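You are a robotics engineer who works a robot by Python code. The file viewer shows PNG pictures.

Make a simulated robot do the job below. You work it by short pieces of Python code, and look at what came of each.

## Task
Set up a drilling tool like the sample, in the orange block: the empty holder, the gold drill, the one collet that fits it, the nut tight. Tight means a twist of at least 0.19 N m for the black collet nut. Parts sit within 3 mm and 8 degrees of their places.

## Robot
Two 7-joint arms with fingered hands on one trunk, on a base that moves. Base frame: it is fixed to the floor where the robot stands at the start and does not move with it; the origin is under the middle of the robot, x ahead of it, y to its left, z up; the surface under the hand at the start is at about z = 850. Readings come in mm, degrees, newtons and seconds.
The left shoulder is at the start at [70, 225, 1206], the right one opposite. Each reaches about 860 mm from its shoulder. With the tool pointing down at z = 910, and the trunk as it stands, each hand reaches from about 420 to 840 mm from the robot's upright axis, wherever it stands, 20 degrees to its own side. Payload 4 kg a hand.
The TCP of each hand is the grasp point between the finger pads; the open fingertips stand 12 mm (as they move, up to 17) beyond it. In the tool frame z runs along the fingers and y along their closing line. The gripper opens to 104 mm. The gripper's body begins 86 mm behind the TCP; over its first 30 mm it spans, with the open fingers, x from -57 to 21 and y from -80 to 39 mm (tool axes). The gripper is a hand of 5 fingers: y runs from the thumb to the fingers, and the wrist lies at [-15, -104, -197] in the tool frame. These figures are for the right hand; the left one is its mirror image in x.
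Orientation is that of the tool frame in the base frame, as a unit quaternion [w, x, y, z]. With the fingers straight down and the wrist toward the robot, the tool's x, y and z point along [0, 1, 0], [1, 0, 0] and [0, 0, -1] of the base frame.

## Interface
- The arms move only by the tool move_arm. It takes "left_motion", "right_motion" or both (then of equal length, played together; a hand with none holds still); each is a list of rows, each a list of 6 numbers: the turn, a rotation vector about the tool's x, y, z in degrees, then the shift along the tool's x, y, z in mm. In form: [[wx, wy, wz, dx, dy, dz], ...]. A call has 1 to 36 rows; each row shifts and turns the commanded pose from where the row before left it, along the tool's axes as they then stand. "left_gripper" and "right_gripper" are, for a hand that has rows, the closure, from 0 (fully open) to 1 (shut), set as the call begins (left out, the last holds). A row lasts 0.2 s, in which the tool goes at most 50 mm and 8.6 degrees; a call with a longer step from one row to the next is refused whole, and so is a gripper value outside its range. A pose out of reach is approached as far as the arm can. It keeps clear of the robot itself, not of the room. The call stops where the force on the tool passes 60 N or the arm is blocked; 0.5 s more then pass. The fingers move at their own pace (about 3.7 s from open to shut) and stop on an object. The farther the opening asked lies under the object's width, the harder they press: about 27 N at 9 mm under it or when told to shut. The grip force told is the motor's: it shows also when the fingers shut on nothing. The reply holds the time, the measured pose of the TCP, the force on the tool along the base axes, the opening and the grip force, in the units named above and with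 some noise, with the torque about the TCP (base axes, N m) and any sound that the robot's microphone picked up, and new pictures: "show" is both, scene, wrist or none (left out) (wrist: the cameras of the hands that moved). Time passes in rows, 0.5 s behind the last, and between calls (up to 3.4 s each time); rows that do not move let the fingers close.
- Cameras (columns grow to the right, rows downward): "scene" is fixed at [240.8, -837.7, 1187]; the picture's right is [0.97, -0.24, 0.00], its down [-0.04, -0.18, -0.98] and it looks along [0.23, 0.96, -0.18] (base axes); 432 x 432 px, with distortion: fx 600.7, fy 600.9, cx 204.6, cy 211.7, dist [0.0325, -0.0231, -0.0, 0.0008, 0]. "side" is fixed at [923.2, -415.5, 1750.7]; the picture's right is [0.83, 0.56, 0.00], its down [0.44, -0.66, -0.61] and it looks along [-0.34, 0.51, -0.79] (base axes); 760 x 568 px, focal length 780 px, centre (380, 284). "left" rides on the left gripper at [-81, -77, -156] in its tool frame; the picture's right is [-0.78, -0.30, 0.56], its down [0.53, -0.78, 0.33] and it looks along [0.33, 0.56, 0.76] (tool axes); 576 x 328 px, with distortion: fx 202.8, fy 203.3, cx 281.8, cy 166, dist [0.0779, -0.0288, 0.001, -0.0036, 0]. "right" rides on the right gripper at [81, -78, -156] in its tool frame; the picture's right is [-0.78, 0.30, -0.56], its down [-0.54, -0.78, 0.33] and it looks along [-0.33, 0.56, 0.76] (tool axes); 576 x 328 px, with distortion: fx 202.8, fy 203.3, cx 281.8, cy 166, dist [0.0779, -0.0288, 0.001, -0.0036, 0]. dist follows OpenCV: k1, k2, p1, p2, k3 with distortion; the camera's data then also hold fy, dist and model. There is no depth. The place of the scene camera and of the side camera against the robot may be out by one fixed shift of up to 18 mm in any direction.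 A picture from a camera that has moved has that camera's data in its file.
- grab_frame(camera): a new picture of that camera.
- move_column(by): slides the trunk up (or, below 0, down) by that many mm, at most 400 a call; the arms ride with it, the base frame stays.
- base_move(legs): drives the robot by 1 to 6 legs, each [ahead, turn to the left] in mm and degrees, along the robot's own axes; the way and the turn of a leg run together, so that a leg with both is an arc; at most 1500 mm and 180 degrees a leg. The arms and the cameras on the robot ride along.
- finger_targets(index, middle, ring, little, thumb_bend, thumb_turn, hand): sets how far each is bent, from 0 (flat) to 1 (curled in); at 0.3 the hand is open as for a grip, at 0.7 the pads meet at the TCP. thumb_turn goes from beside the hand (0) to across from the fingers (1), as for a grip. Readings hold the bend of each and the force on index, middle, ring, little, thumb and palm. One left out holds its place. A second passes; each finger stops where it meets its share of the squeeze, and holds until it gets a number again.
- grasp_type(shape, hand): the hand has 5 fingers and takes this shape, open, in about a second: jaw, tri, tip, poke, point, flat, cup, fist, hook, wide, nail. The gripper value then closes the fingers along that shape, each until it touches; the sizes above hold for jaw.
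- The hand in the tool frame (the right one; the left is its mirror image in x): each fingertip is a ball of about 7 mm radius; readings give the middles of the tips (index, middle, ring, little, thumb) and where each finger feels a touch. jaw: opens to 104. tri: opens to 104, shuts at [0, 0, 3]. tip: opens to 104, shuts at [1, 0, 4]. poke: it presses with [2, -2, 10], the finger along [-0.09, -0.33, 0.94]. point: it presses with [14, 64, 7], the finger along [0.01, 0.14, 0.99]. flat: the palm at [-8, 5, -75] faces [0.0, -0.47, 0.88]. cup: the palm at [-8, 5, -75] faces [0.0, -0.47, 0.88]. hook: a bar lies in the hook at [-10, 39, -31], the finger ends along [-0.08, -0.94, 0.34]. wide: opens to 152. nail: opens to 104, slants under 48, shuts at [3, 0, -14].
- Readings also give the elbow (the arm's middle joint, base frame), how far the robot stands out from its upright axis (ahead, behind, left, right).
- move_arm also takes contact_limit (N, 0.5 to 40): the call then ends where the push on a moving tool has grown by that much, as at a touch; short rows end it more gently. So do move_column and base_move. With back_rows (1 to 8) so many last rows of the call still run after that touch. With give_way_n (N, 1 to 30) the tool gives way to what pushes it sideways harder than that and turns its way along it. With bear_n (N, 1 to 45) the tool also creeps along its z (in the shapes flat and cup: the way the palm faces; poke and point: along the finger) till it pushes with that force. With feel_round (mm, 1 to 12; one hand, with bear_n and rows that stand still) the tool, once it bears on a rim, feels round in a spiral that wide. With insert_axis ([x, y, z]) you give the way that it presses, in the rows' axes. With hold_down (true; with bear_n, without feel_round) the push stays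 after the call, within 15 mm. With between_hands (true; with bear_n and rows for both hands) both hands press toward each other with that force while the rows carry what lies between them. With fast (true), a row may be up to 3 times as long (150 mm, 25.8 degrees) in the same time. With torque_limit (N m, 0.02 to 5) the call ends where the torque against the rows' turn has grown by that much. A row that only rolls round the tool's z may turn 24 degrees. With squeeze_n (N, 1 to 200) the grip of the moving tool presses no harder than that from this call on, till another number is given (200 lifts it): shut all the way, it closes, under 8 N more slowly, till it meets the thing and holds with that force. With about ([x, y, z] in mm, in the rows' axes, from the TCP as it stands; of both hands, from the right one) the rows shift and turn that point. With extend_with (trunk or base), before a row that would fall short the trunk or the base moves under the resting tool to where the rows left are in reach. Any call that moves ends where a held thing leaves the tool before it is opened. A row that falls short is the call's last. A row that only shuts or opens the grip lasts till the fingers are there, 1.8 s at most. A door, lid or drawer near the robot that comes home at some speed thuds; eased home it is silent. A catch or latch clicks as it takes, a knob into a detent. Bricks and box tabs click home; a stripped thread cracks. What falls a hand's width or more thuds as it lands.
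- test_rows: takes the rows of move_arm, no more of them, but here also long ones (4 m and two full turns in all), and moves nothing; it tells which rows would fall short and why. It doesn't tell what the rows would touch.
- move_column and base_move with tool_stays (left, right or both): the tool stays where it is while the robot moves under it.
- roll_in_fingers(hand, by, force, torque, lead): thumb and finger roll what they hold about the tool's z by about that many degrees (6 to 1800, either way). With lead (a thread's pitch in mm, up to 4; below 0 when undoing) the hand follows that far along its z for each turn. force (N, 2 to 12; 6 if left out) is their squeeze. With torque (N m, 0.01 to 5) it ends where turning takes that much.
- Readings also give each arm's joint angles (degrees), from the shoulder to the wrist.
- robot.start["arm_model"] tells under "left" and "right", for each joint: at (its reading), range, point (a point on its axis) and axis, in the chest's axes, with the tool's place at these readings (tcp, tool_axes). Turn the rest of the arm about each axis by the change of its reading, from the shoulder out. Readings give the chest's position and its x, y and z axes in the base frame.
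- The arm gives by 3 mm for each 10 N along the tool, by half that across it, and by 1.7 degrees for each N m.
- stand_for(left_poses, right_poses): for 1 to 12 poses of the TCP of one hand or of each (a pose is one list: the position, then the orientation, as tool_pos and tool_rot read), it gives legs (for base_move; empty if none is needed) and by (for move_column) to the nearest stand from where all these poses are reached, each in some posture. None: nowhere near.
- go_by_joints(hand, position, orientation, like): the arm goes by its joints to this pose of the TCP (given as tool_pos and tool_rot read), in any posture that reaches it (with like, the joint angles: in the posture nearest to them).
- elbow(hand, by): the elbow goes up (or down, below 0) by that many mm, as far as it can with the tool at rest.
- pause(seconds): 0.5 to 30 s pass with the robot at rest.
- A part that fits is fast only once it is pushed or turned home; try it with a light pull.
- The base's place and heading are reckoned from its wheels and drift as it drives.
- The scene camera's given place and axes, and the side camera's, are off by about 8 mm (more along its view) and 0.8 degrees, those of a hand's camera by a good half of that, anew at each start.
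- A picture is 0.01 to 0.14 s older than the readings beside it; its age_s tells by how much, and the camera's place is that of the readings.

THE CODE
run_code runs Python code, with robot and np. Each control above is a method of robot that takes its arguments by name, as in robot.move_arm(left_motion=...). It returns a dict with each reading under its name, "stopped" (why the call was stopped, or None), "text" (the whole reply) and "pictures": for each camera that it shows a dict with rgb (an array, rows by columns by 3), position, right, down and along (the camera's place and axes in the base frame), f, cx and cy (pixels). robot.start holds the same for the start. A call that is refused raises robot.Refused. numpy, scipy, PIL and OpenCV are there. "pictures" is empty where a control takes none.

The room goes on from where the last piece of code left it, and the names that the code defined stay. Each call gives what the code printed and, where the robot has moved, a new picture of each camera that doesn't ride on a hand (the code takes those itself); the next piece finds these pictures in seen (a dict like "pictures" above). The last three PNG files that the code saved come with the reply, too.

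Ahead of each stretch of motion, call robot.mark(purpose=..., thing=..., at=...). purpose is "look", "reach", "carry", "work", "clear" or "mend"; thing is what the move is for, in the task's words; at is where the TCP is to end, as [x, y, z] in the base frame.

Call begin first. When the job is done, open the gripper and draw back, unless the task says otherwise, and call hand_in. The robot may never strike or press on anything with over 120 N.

Request:
begin()

```text
The code runs in /workdir/runs/start0.
t: 0.0
left_tool_pos: [546.9, 274.5, 1080.8]
left_tool_rot: [0.0, 0.707, 0.708, 0.0]
left_ft_force: [0.8, 0.3, -0.5]
left_torque: [0.0, 0.0, 0.0]
left_grip_width: 103.8
left_gripper_force: 0.1
left_shape: jaw
left_bend: [0.3, 0.3, 0.3, 0.3, 0.3, 0.97]
left_finger forces: [0.0, 0.0, 0.0, 0.0, 0.0, 0.0]
left_fingertips: [[-6.2, 57.7, 2.5], [11.3, 58.6, 3.8], [27.3, 60.3, -0.1], [43.1, 57.1, -19.5], [0.0, -59.5, 2.7]]
left_joint angles: [46.6, 29.3, -9.7, 113.7, 33.8, -115.0, 21.5]
left_elbow: [292.4, 385.5, 1022.3]
right_tool_pos: [592.1, -198.3, 1190.4]
right_tool_rot: [0.0, 0.707, 0.708, 0.0]
right_ft_force: [0.0, 0.1, 0.1]
right_torque: [-0.03, -0.03, -0.01]
right_grip_width: 103.6
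right_gripper_force: 0.1
right_shape: jaw
right_bend: [0.3, 0.3, 0.3, 0.3, 0.3, 0.97]
right_finger forces: [0.0, 0.1, 0.0, 0.0, 0.1, 0.0]
right_fingertips: [[5.8, 58.3, 2.9], [-11.0, 58.8, 3.6], [-28.4, 58.8, -0.7], [-43.1, 57.3, -19.3], [0.0, -59.2, 1.7]]
right_joint angles: [87.4, 38.4, -52.7, 96.7, -119.3, 102.1, -135.0]
right_elbow: [339.5, -420.0, 1207.6]
trunk travel left (down, up): [-701.0, 239.0]
robot x, y, heading: [2.0, -2.0, 0.2]
stands out: [668.0, 270.0, 457.0, 498.0]
chest position: [-0.1, 0.0, 1205.6]
chest axes: [[1.0, 0.0, -0.0002], [0.0, 1.0, 0.0], [0.0002, 0.0, 1.0]]
at 0 s; pictures: scene, side
```

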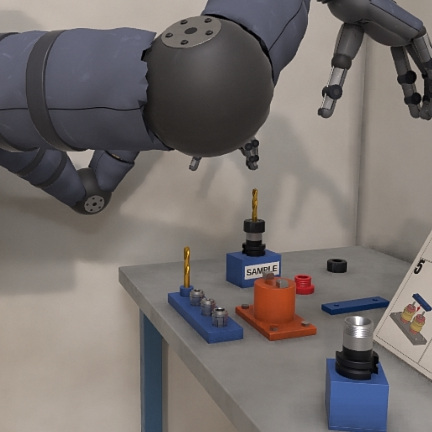

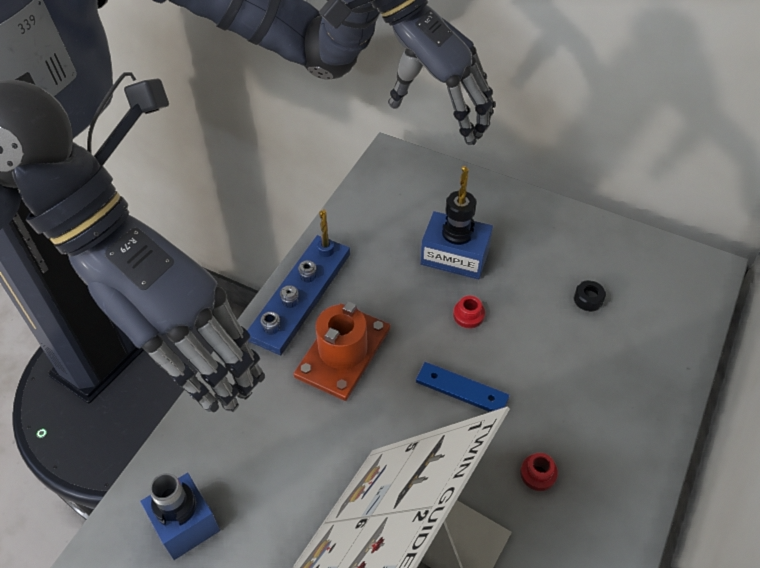

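```python
import cv2, json
from PIL import Image
print(robot.start.keys())
print(robot.start['arm_model'])
P={}
for c in ['scene','side','left','right']:
    r=robot.grab_frame(camera=c)
    P[c]=r['pictures'][c]
    print(c,{k:v for k,v in P[c].items() if k!='rgb'})
def save(img,name,s=1,box=None):
    a=np.asarray(img)
    if box: a=a[box[1]:box[3],box[0]:box[2]]
    a=cv2.resize(a,None,fx=s,fy=s,interpolation=cv2.INTER_CUBIC)
    Image.fromarray(a.astype(np.uint8)).save(name)
save(P['left']['rgb'],'l.png',2)
save(P['right']['rgb'],'r.png',2)
save(P['side']['rgb'],'s.png',2)
```

```text
dict_keys(['stopped', 'text', 't', 'left_tool_pos', 'left_tool_rot', 'left_ft_force', 'left_torque', 'left_grip_width', 'left_gripper_force', 'left_shape', 'left_bend', 'left_finger forces', 'left_fingertips', 'left_joint angles', 'left_elbow', 'right_tool_pos', 'right_tool_rot', 'right_ft_force', 'right_torque', 'right_grip_width', 'right_gripper_force', 'right_shape', 'right_bend', 'right_finger forces', 'right_fingertips', 'right_joint angles', 'right_elbow', 'trunk travel left (down, up)', 'robot x, y, heading', 'stands out', 'chest position', 'chest axes', 'pictures', 'arm_model'])
{'left': {'at': [46.64, 29.32, -9.73, 113.74, 33.78, -115.01, 21.49], 'range': [[-66.0, 170.0], [-23.0, 147.0], [-147.0, 147.0], [2.0, 144.0], [-164.0, 164.0], [-115.0, 115.0], [-172.0, 172.0]], 'point': [[69.8, 155.0, 0.1], [69.8, 225.0, 0.1], [132.5, 273.5, -59.2], [293.7, 383.6, -184.2], [352.8, 358.5, -106.1], [441.2, 288.5, 72.1], [474.3, 288.5, 28.2]], 'axis': [[0.0, -1.0, 0.0], [0.6865, 0.0, 0.7272], [-0.634, -0.4896, 0.5986], [0.2349, -0.8594, -0.4541], [-0.4191, 0.332, -0.8451], [-0.2924, -0.9305, -0.2205], [-0.6018, -0.0002, 0.7987]], 'slides': [False, False, False, False, False, False, False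], 'tcp': [545.6, 273.5, -125.2], 'tool_axes': [[-0.0003, 1.0, 0.0], [1.0, 0.0003, -0.0001], [-0.0001, 0.0, -1.0]]}, 'right': {'at': [87.37, 38.37, -52.67, 96.73, -119.29, 102.1, -134.97], 'range': [[-66.0, 170.0], [-23.0, 147.0], [-147.0, 147.0], [2.0, 144.0], [-164.0, 164.0], [-115.0, 115.0], [-172.0, 172.0]], 'point': [[69.8, -155.0, 0.1], [69.8, -225.0, 0.1], [147.3, -286.5, -3.5], [338.6, -417.4, -0.1], [397.6, -359.6, 58.4], [487.3, -213.8, 181.4], [520.4, -213.8, 137.5]], 'axis': [[0.0, -1.0, 0.0], [-0.0457, 0.0, -0.999], [0.7832, -0.6208, -0.0358], [-0.3397, -0.4754, 0.8115], [0.4254, 0.6918, 0.5834], [-0.5654, 0.7065, -0.4255], [0.6018, 0.0005, -0.7987]], 'slides': [False, False, False, False, False, False, False], 'tcp': [591.7, -198.7, -15.8], 'tool_axes': [[-0.0005, 1.0, 0.0003], [1.0, 0.0005, -0.0001], [-0.0001, 0.0003, -1.0]]}}
scene {'position': array([ 240.8, -837.7, 1187. ]), 'right': array([ 0.9719, -0.2354,  0.    ]), 'down': array([-0.0428, -0.1769, -0.9833]), 'along': array([ 0.2315,  0.9557, -0.182 ]), 'f': 600.7, 'cx': 204.6, 'cy': 211.7, 'fy': 600.9, 'dist': array([ 0.0325, -0.0231, -0.    ,  0.0008,  0.    ]), 'model': 'radial', 'age_s': 0.125}
side {'position': array([ 923.2, -415.5, 1750.7]), 'right': array([0.8298, 0.558 , 0.    ]), 'down': array([ 0.4416, -0.6568, -0.6112]), 'along': array([-0.3411,  0.5072, -0.7915]), 'f': 780.3, 'cx': 380.0, 'cy': 284.0, 'age_s': 0.138}
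left {'position': array([ 467.4,  191.7, 1235.3]), 'right': array([-0.2955, -0.776 , -0.5572]), 'down': array([-0.7768,  0.5347, -0.3328]), 'along': array([ 0.5561,  0.3345, -0.7608]), 'f': 202.8, 'cx': 281.8, 'cy': 166.0, 'fy': 203.3, 'dist': array([ 0.0779, -0.0288,  0.001 , -0.0036,  0.    ]), 'model': 'radial', 'age_s': 0.114}
right {'position': array([ 513.7, -116.3, 1346.8]), 'right': array([ 0.2964, -0.7765,  0.556 ]), 'down': array([-0.7774, -0.5343, -0.3318]), 'along': array([ 0.5547, -0.334 , -0.7621]), 'f': 202.8, 'cx': 281.8, 'cy': 166.0, 'fy': 203.3, 'dist': array([ 0.0779, -0.0288,  0.001 , -0.0036,  0.    ]), 'model': 'radial', 'age_s': 0.119}
at 0 s; pictures: l.png, r.png, s.png
```

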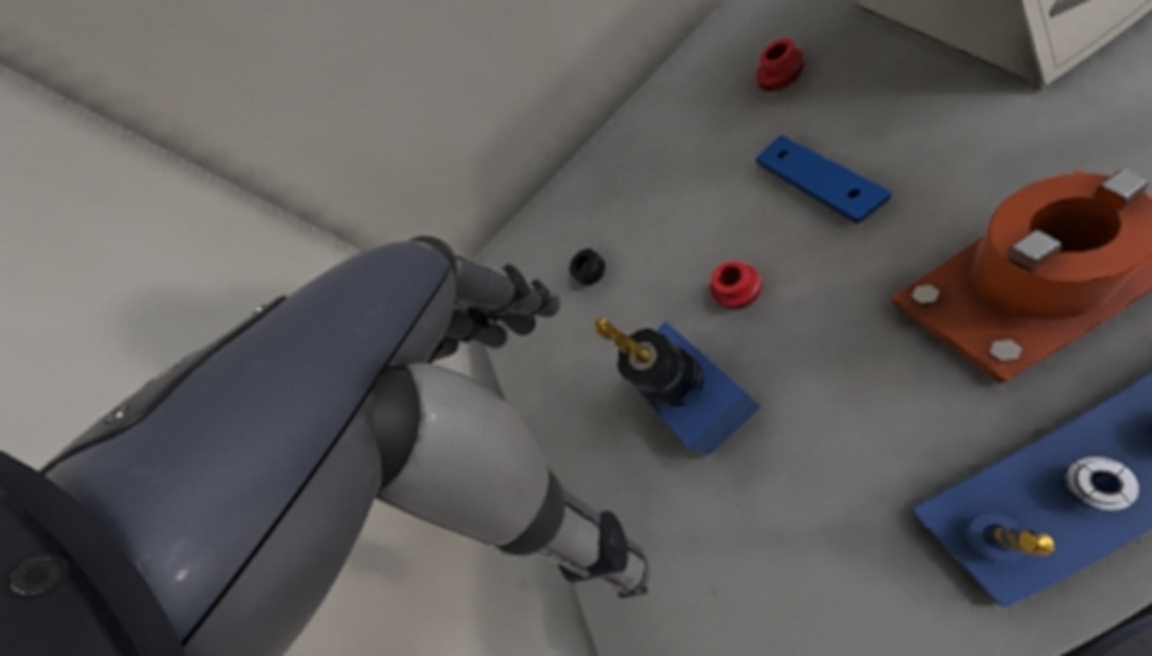

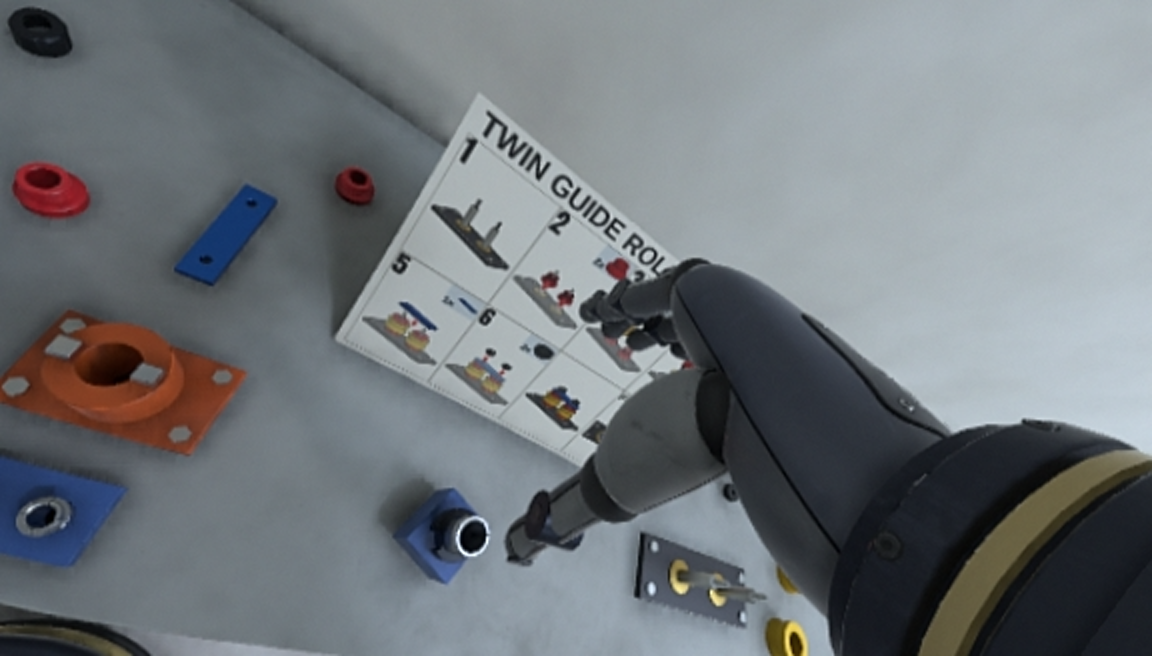

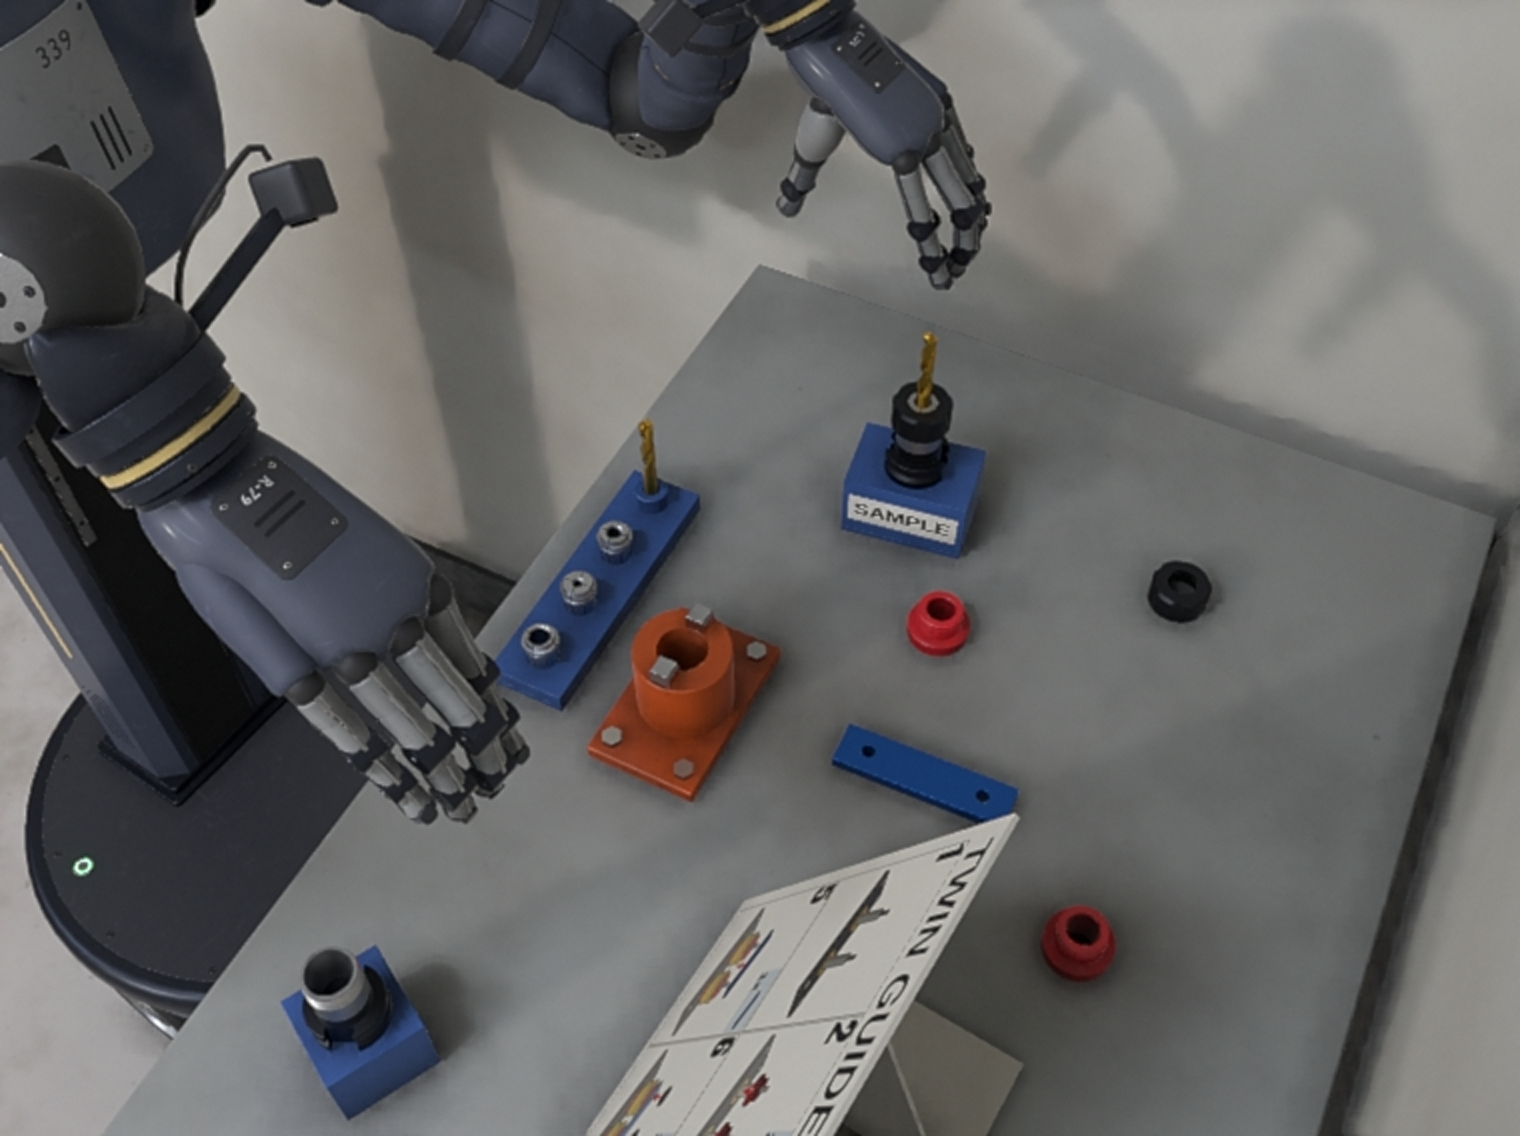

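```python
def avg(c,n=8):
    acc=[];meta=[]
    for i in range(n):
        p=robot.grab_frame(camera=c)['pictures'][c]
        acc.append(p['rgb'].astype(np.float32)); meta.append(p)
    q=dict(p); q['rgb']=np.mean(acc,0)
    for k in ['position','right','down','along']:
        q[k]=np.mean([m[k] for m in meta],0)
    q['sd']=np.std(acc,0).mean()
    return q
def save(img,name,s=1,box=None,g=1.0):
    a=np.asarray(img).astype(np.float32)
    if box: a=a[box[1]:box[3],box[0]:box[2]]
    a=cv2.resize(a,None,fx=s,fy=s,interpolation=cv2.INTER_CUBIC)
    a=255*(np.clip(a,0,255)/255)**g
    Image.fromarray(a.astype(np.uint8)).save(name)
def crop(img,box,s,g=1.0,grid=10):
    a=np.asarray(img).astype(np.float32)[box[1]:box[3],box[0]:box[2]]
    a=cv2.resize(a,None,fx=s,fy=s,interpolation=cv2.INTER_CUBIC)
    a=(255*(np.clip(a,0,255)/255)**g).astype(np.uint8).copy()
    if grid:
        for x in range((box[0]//grid+1)*grid,box[2],grid):
            X=int((x-box[0]+0.5)*s); cv2.line(a,(X,0),(X,8),(255,255,0),1); cv2.putText(a,str(x),(X-12,20),0,0.35,(255,255,0),1)
        for y in range((box[1]//grid+1)*grid,box[3],grid):
            Y=int((y-box[1]+0.5)*s); cv2.line(a,(0,Y),(8,Y),(255,255,0),1); cv2.putText(a,str(y),(10,Y+4),0,0.35,(255,255,0),1)
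    return a
def out(a,name): Image.fromarray(a).save(name)
P0={c:avg(c) for c in ['scene','side','left','right']}
print([P0[c]['sd'] for c in P0], robot.grab_frame(camera='side').get('t'))
out(crop(P0['scene']['rgb'],(150,170,432,432),5,0.8),'a.png')
out(crop(P0['side']['rgb'],(235,190,405,410),6,0.8),'b.png')
out(crop(P0['side']['rgb'],(125,460,235,568),10,0.6),'c.png')
```

```text
[np.float32(0.7499997), np.float32(0.69650906), np.float32(3.0708017), np.float32(3.6312466)] None
at 0 s; pictures: a.png, b.png, c.png
```

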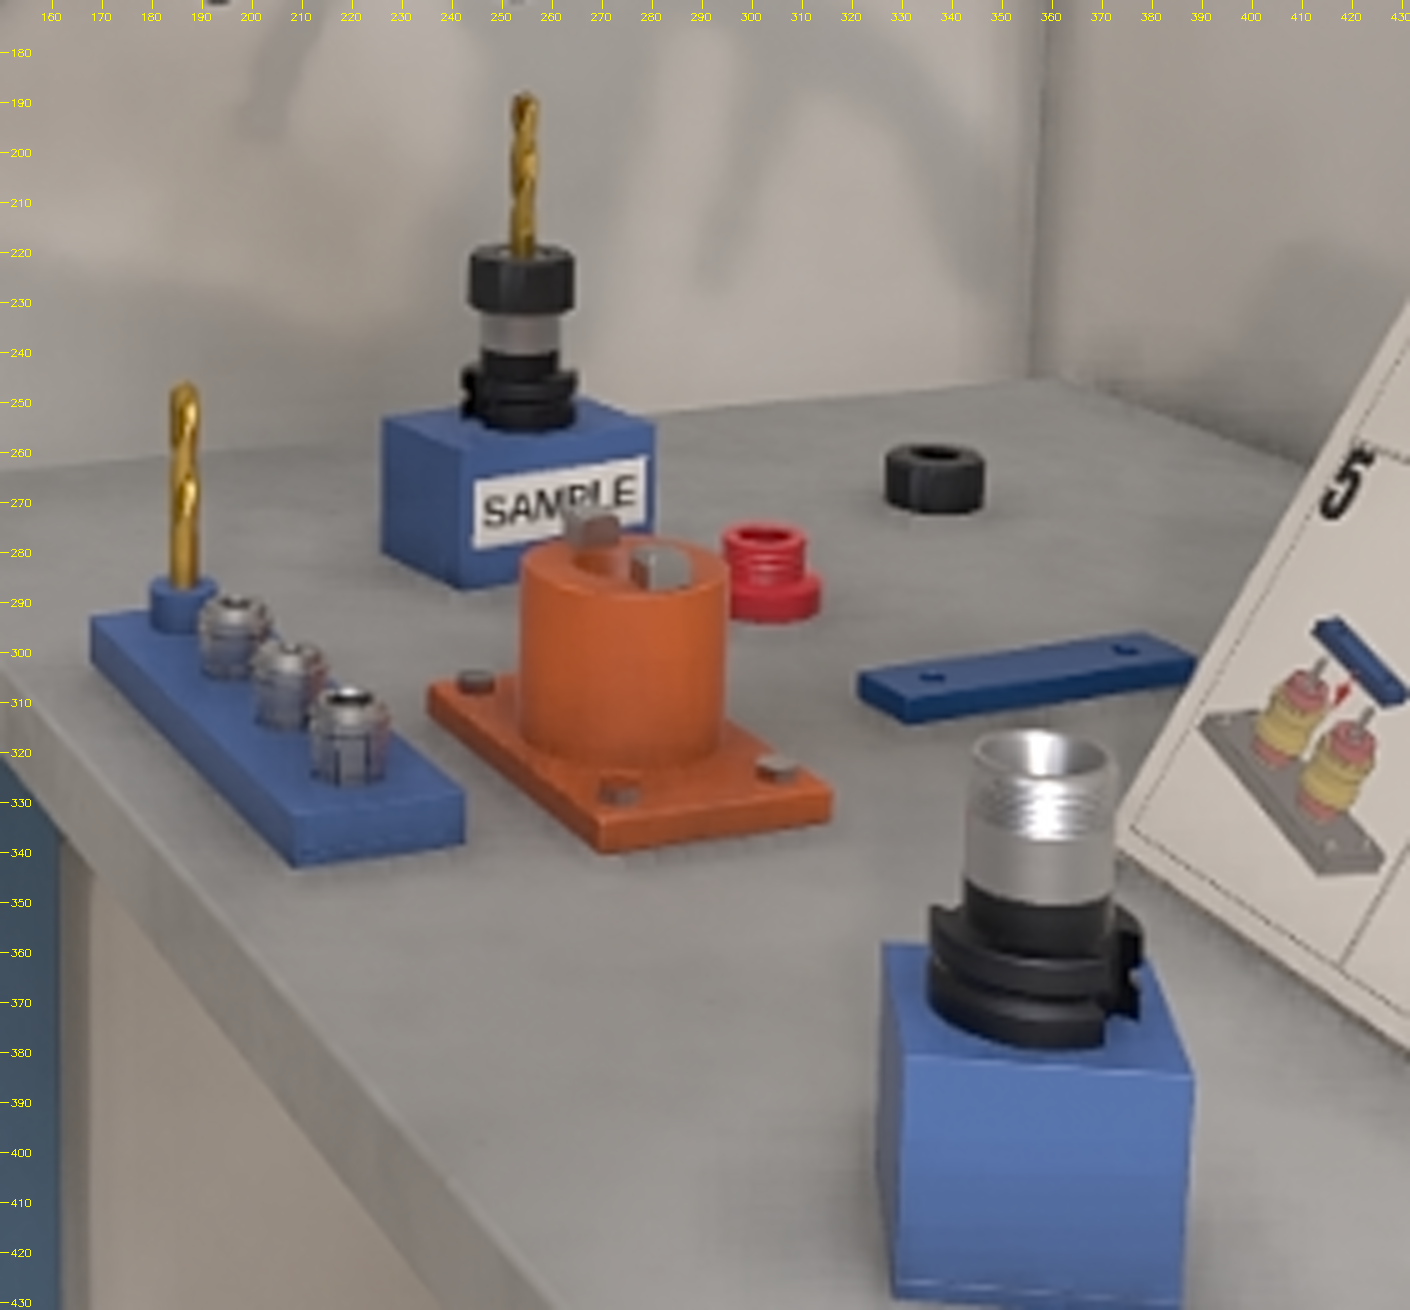

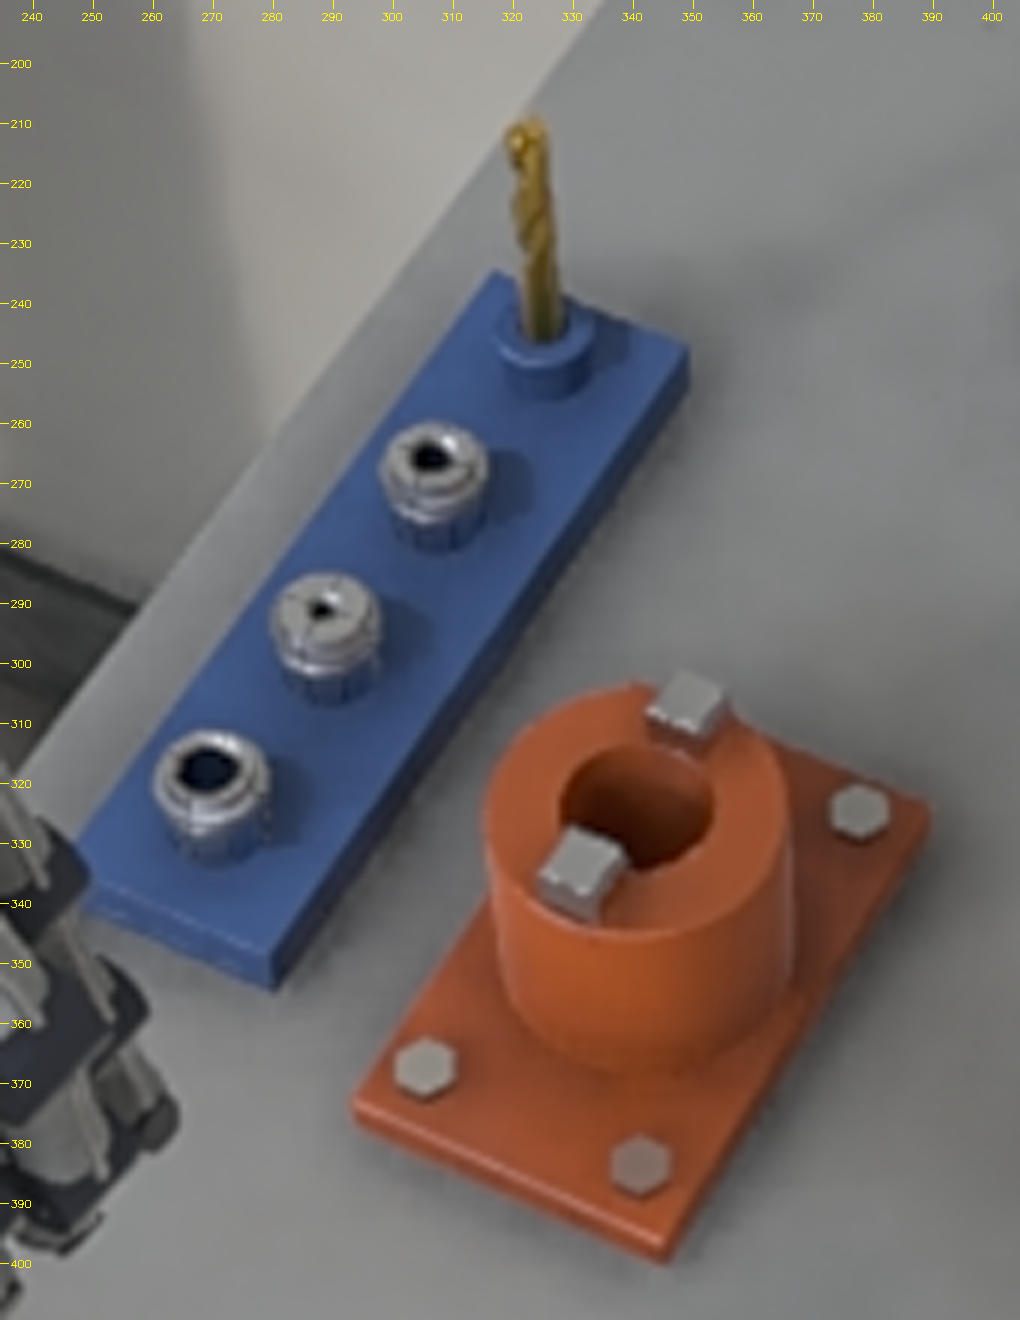

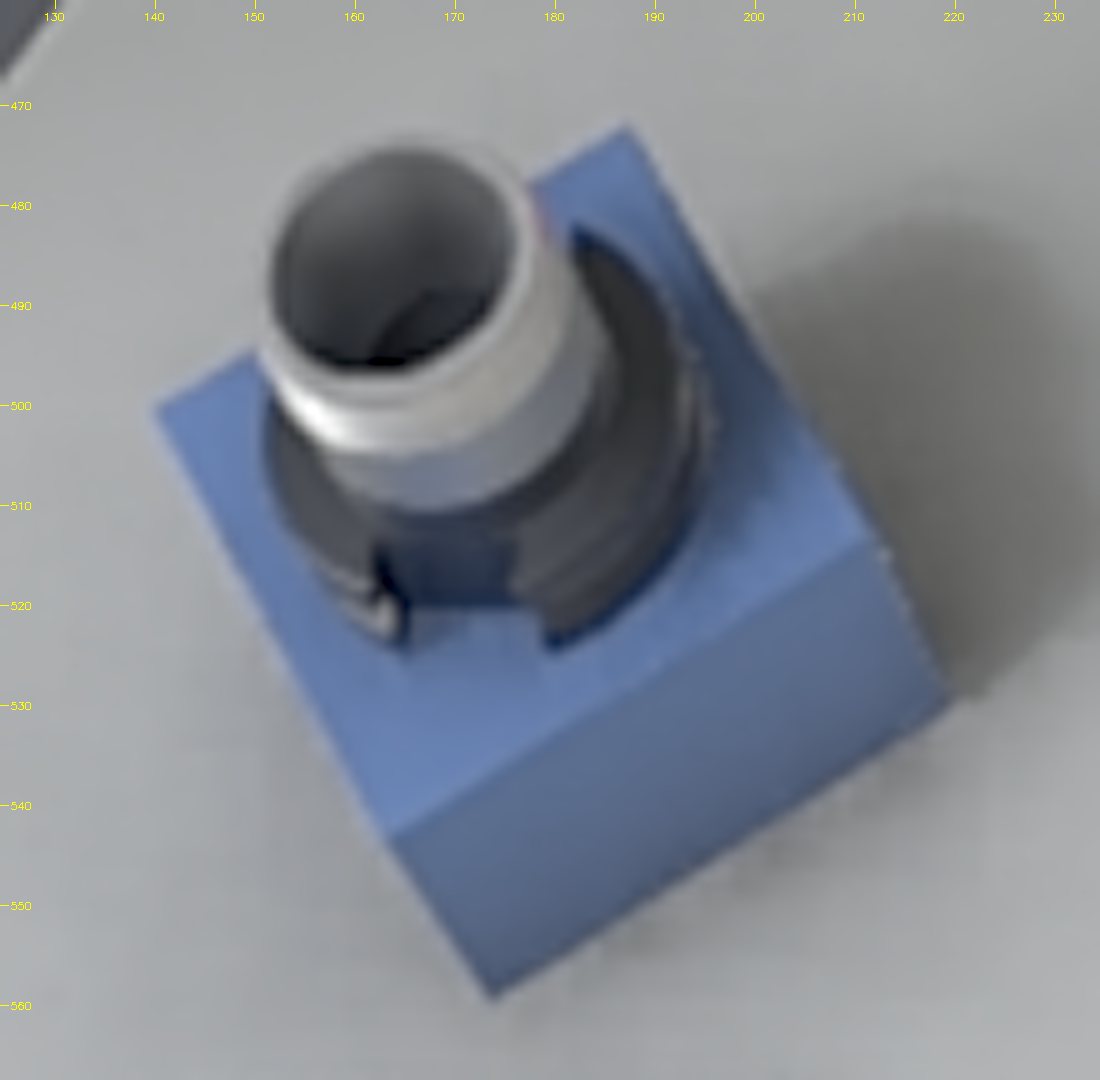

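```python
P0['left']=avg('left',20);P0['right']=avg('right',20)
out(crop(P0['left']['rgb'],(436,75,576,310),6,0.7),'a.png')
out(crop(P0['right']['rgb'],(0,140,140,295),8,0.7),'b.png')
out(crop(P0['right']['rgb'],(185,235,285,300),12,0.6),'c.png')
```

```text
at 0 s; pictures: a.png, b.png, c.png
```

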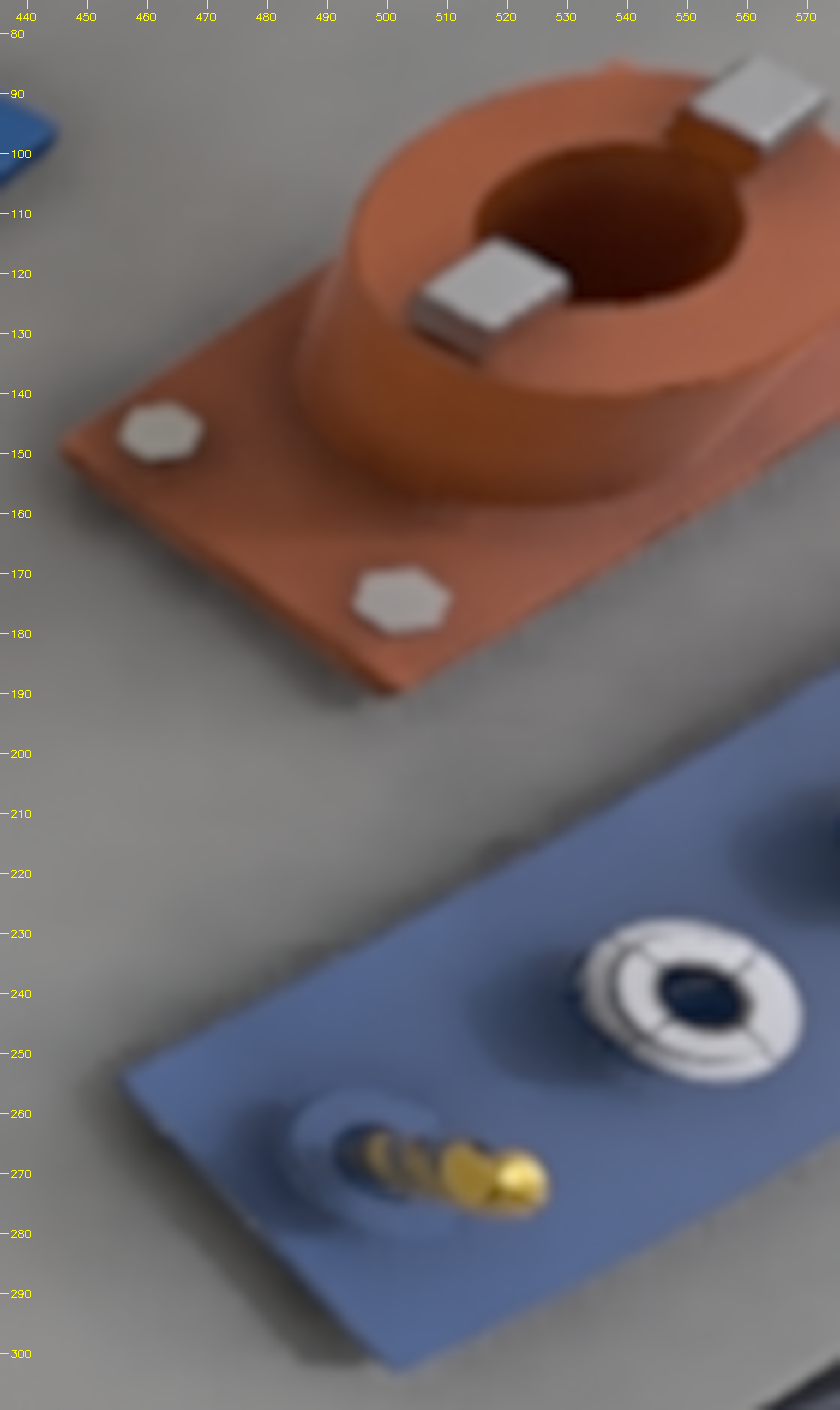

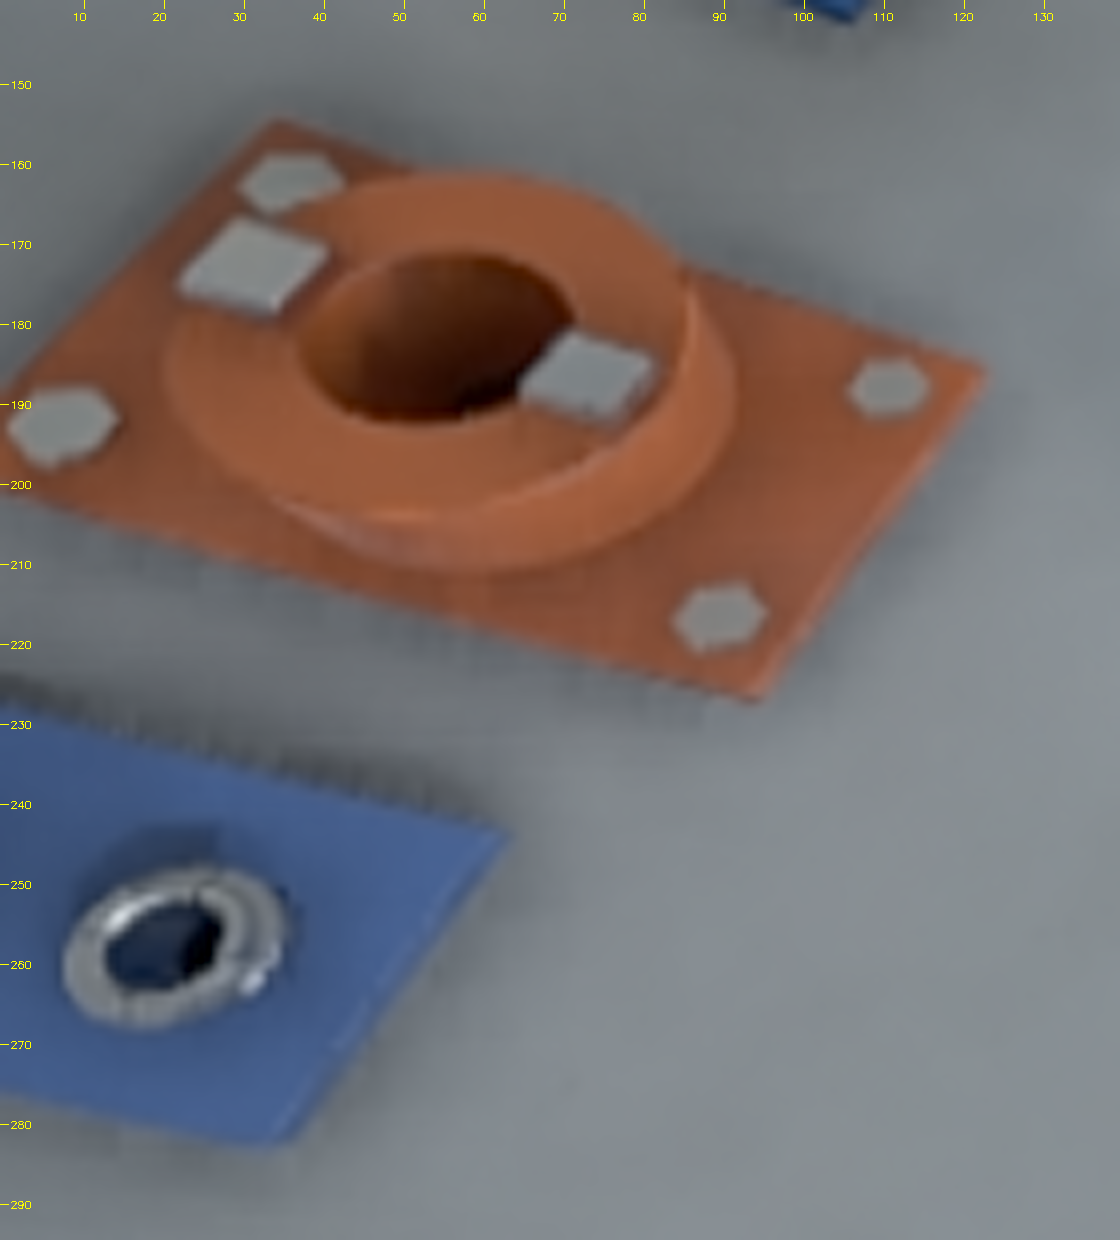

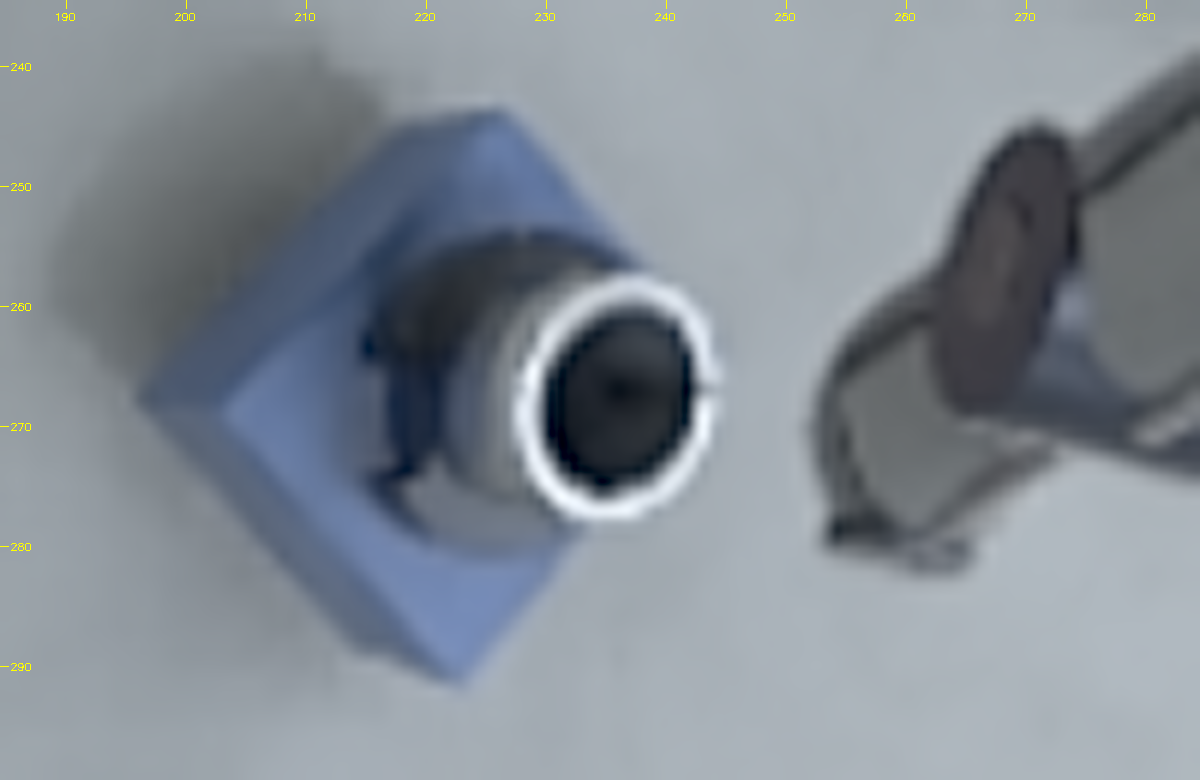

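```python
out(crop(P0['left']['rgb'],(270,10,460,240),6,0.7),'a.png')
out(crop(P0['right']['rgb'],(0,0,250,180),6,0.7),'b.png')
out(crop(P0['side']['rgb'],(405,155,625,425),5,0.7),'c.png')
```

```text
at 0 s; pictures: a.png, b.png, c.png
```

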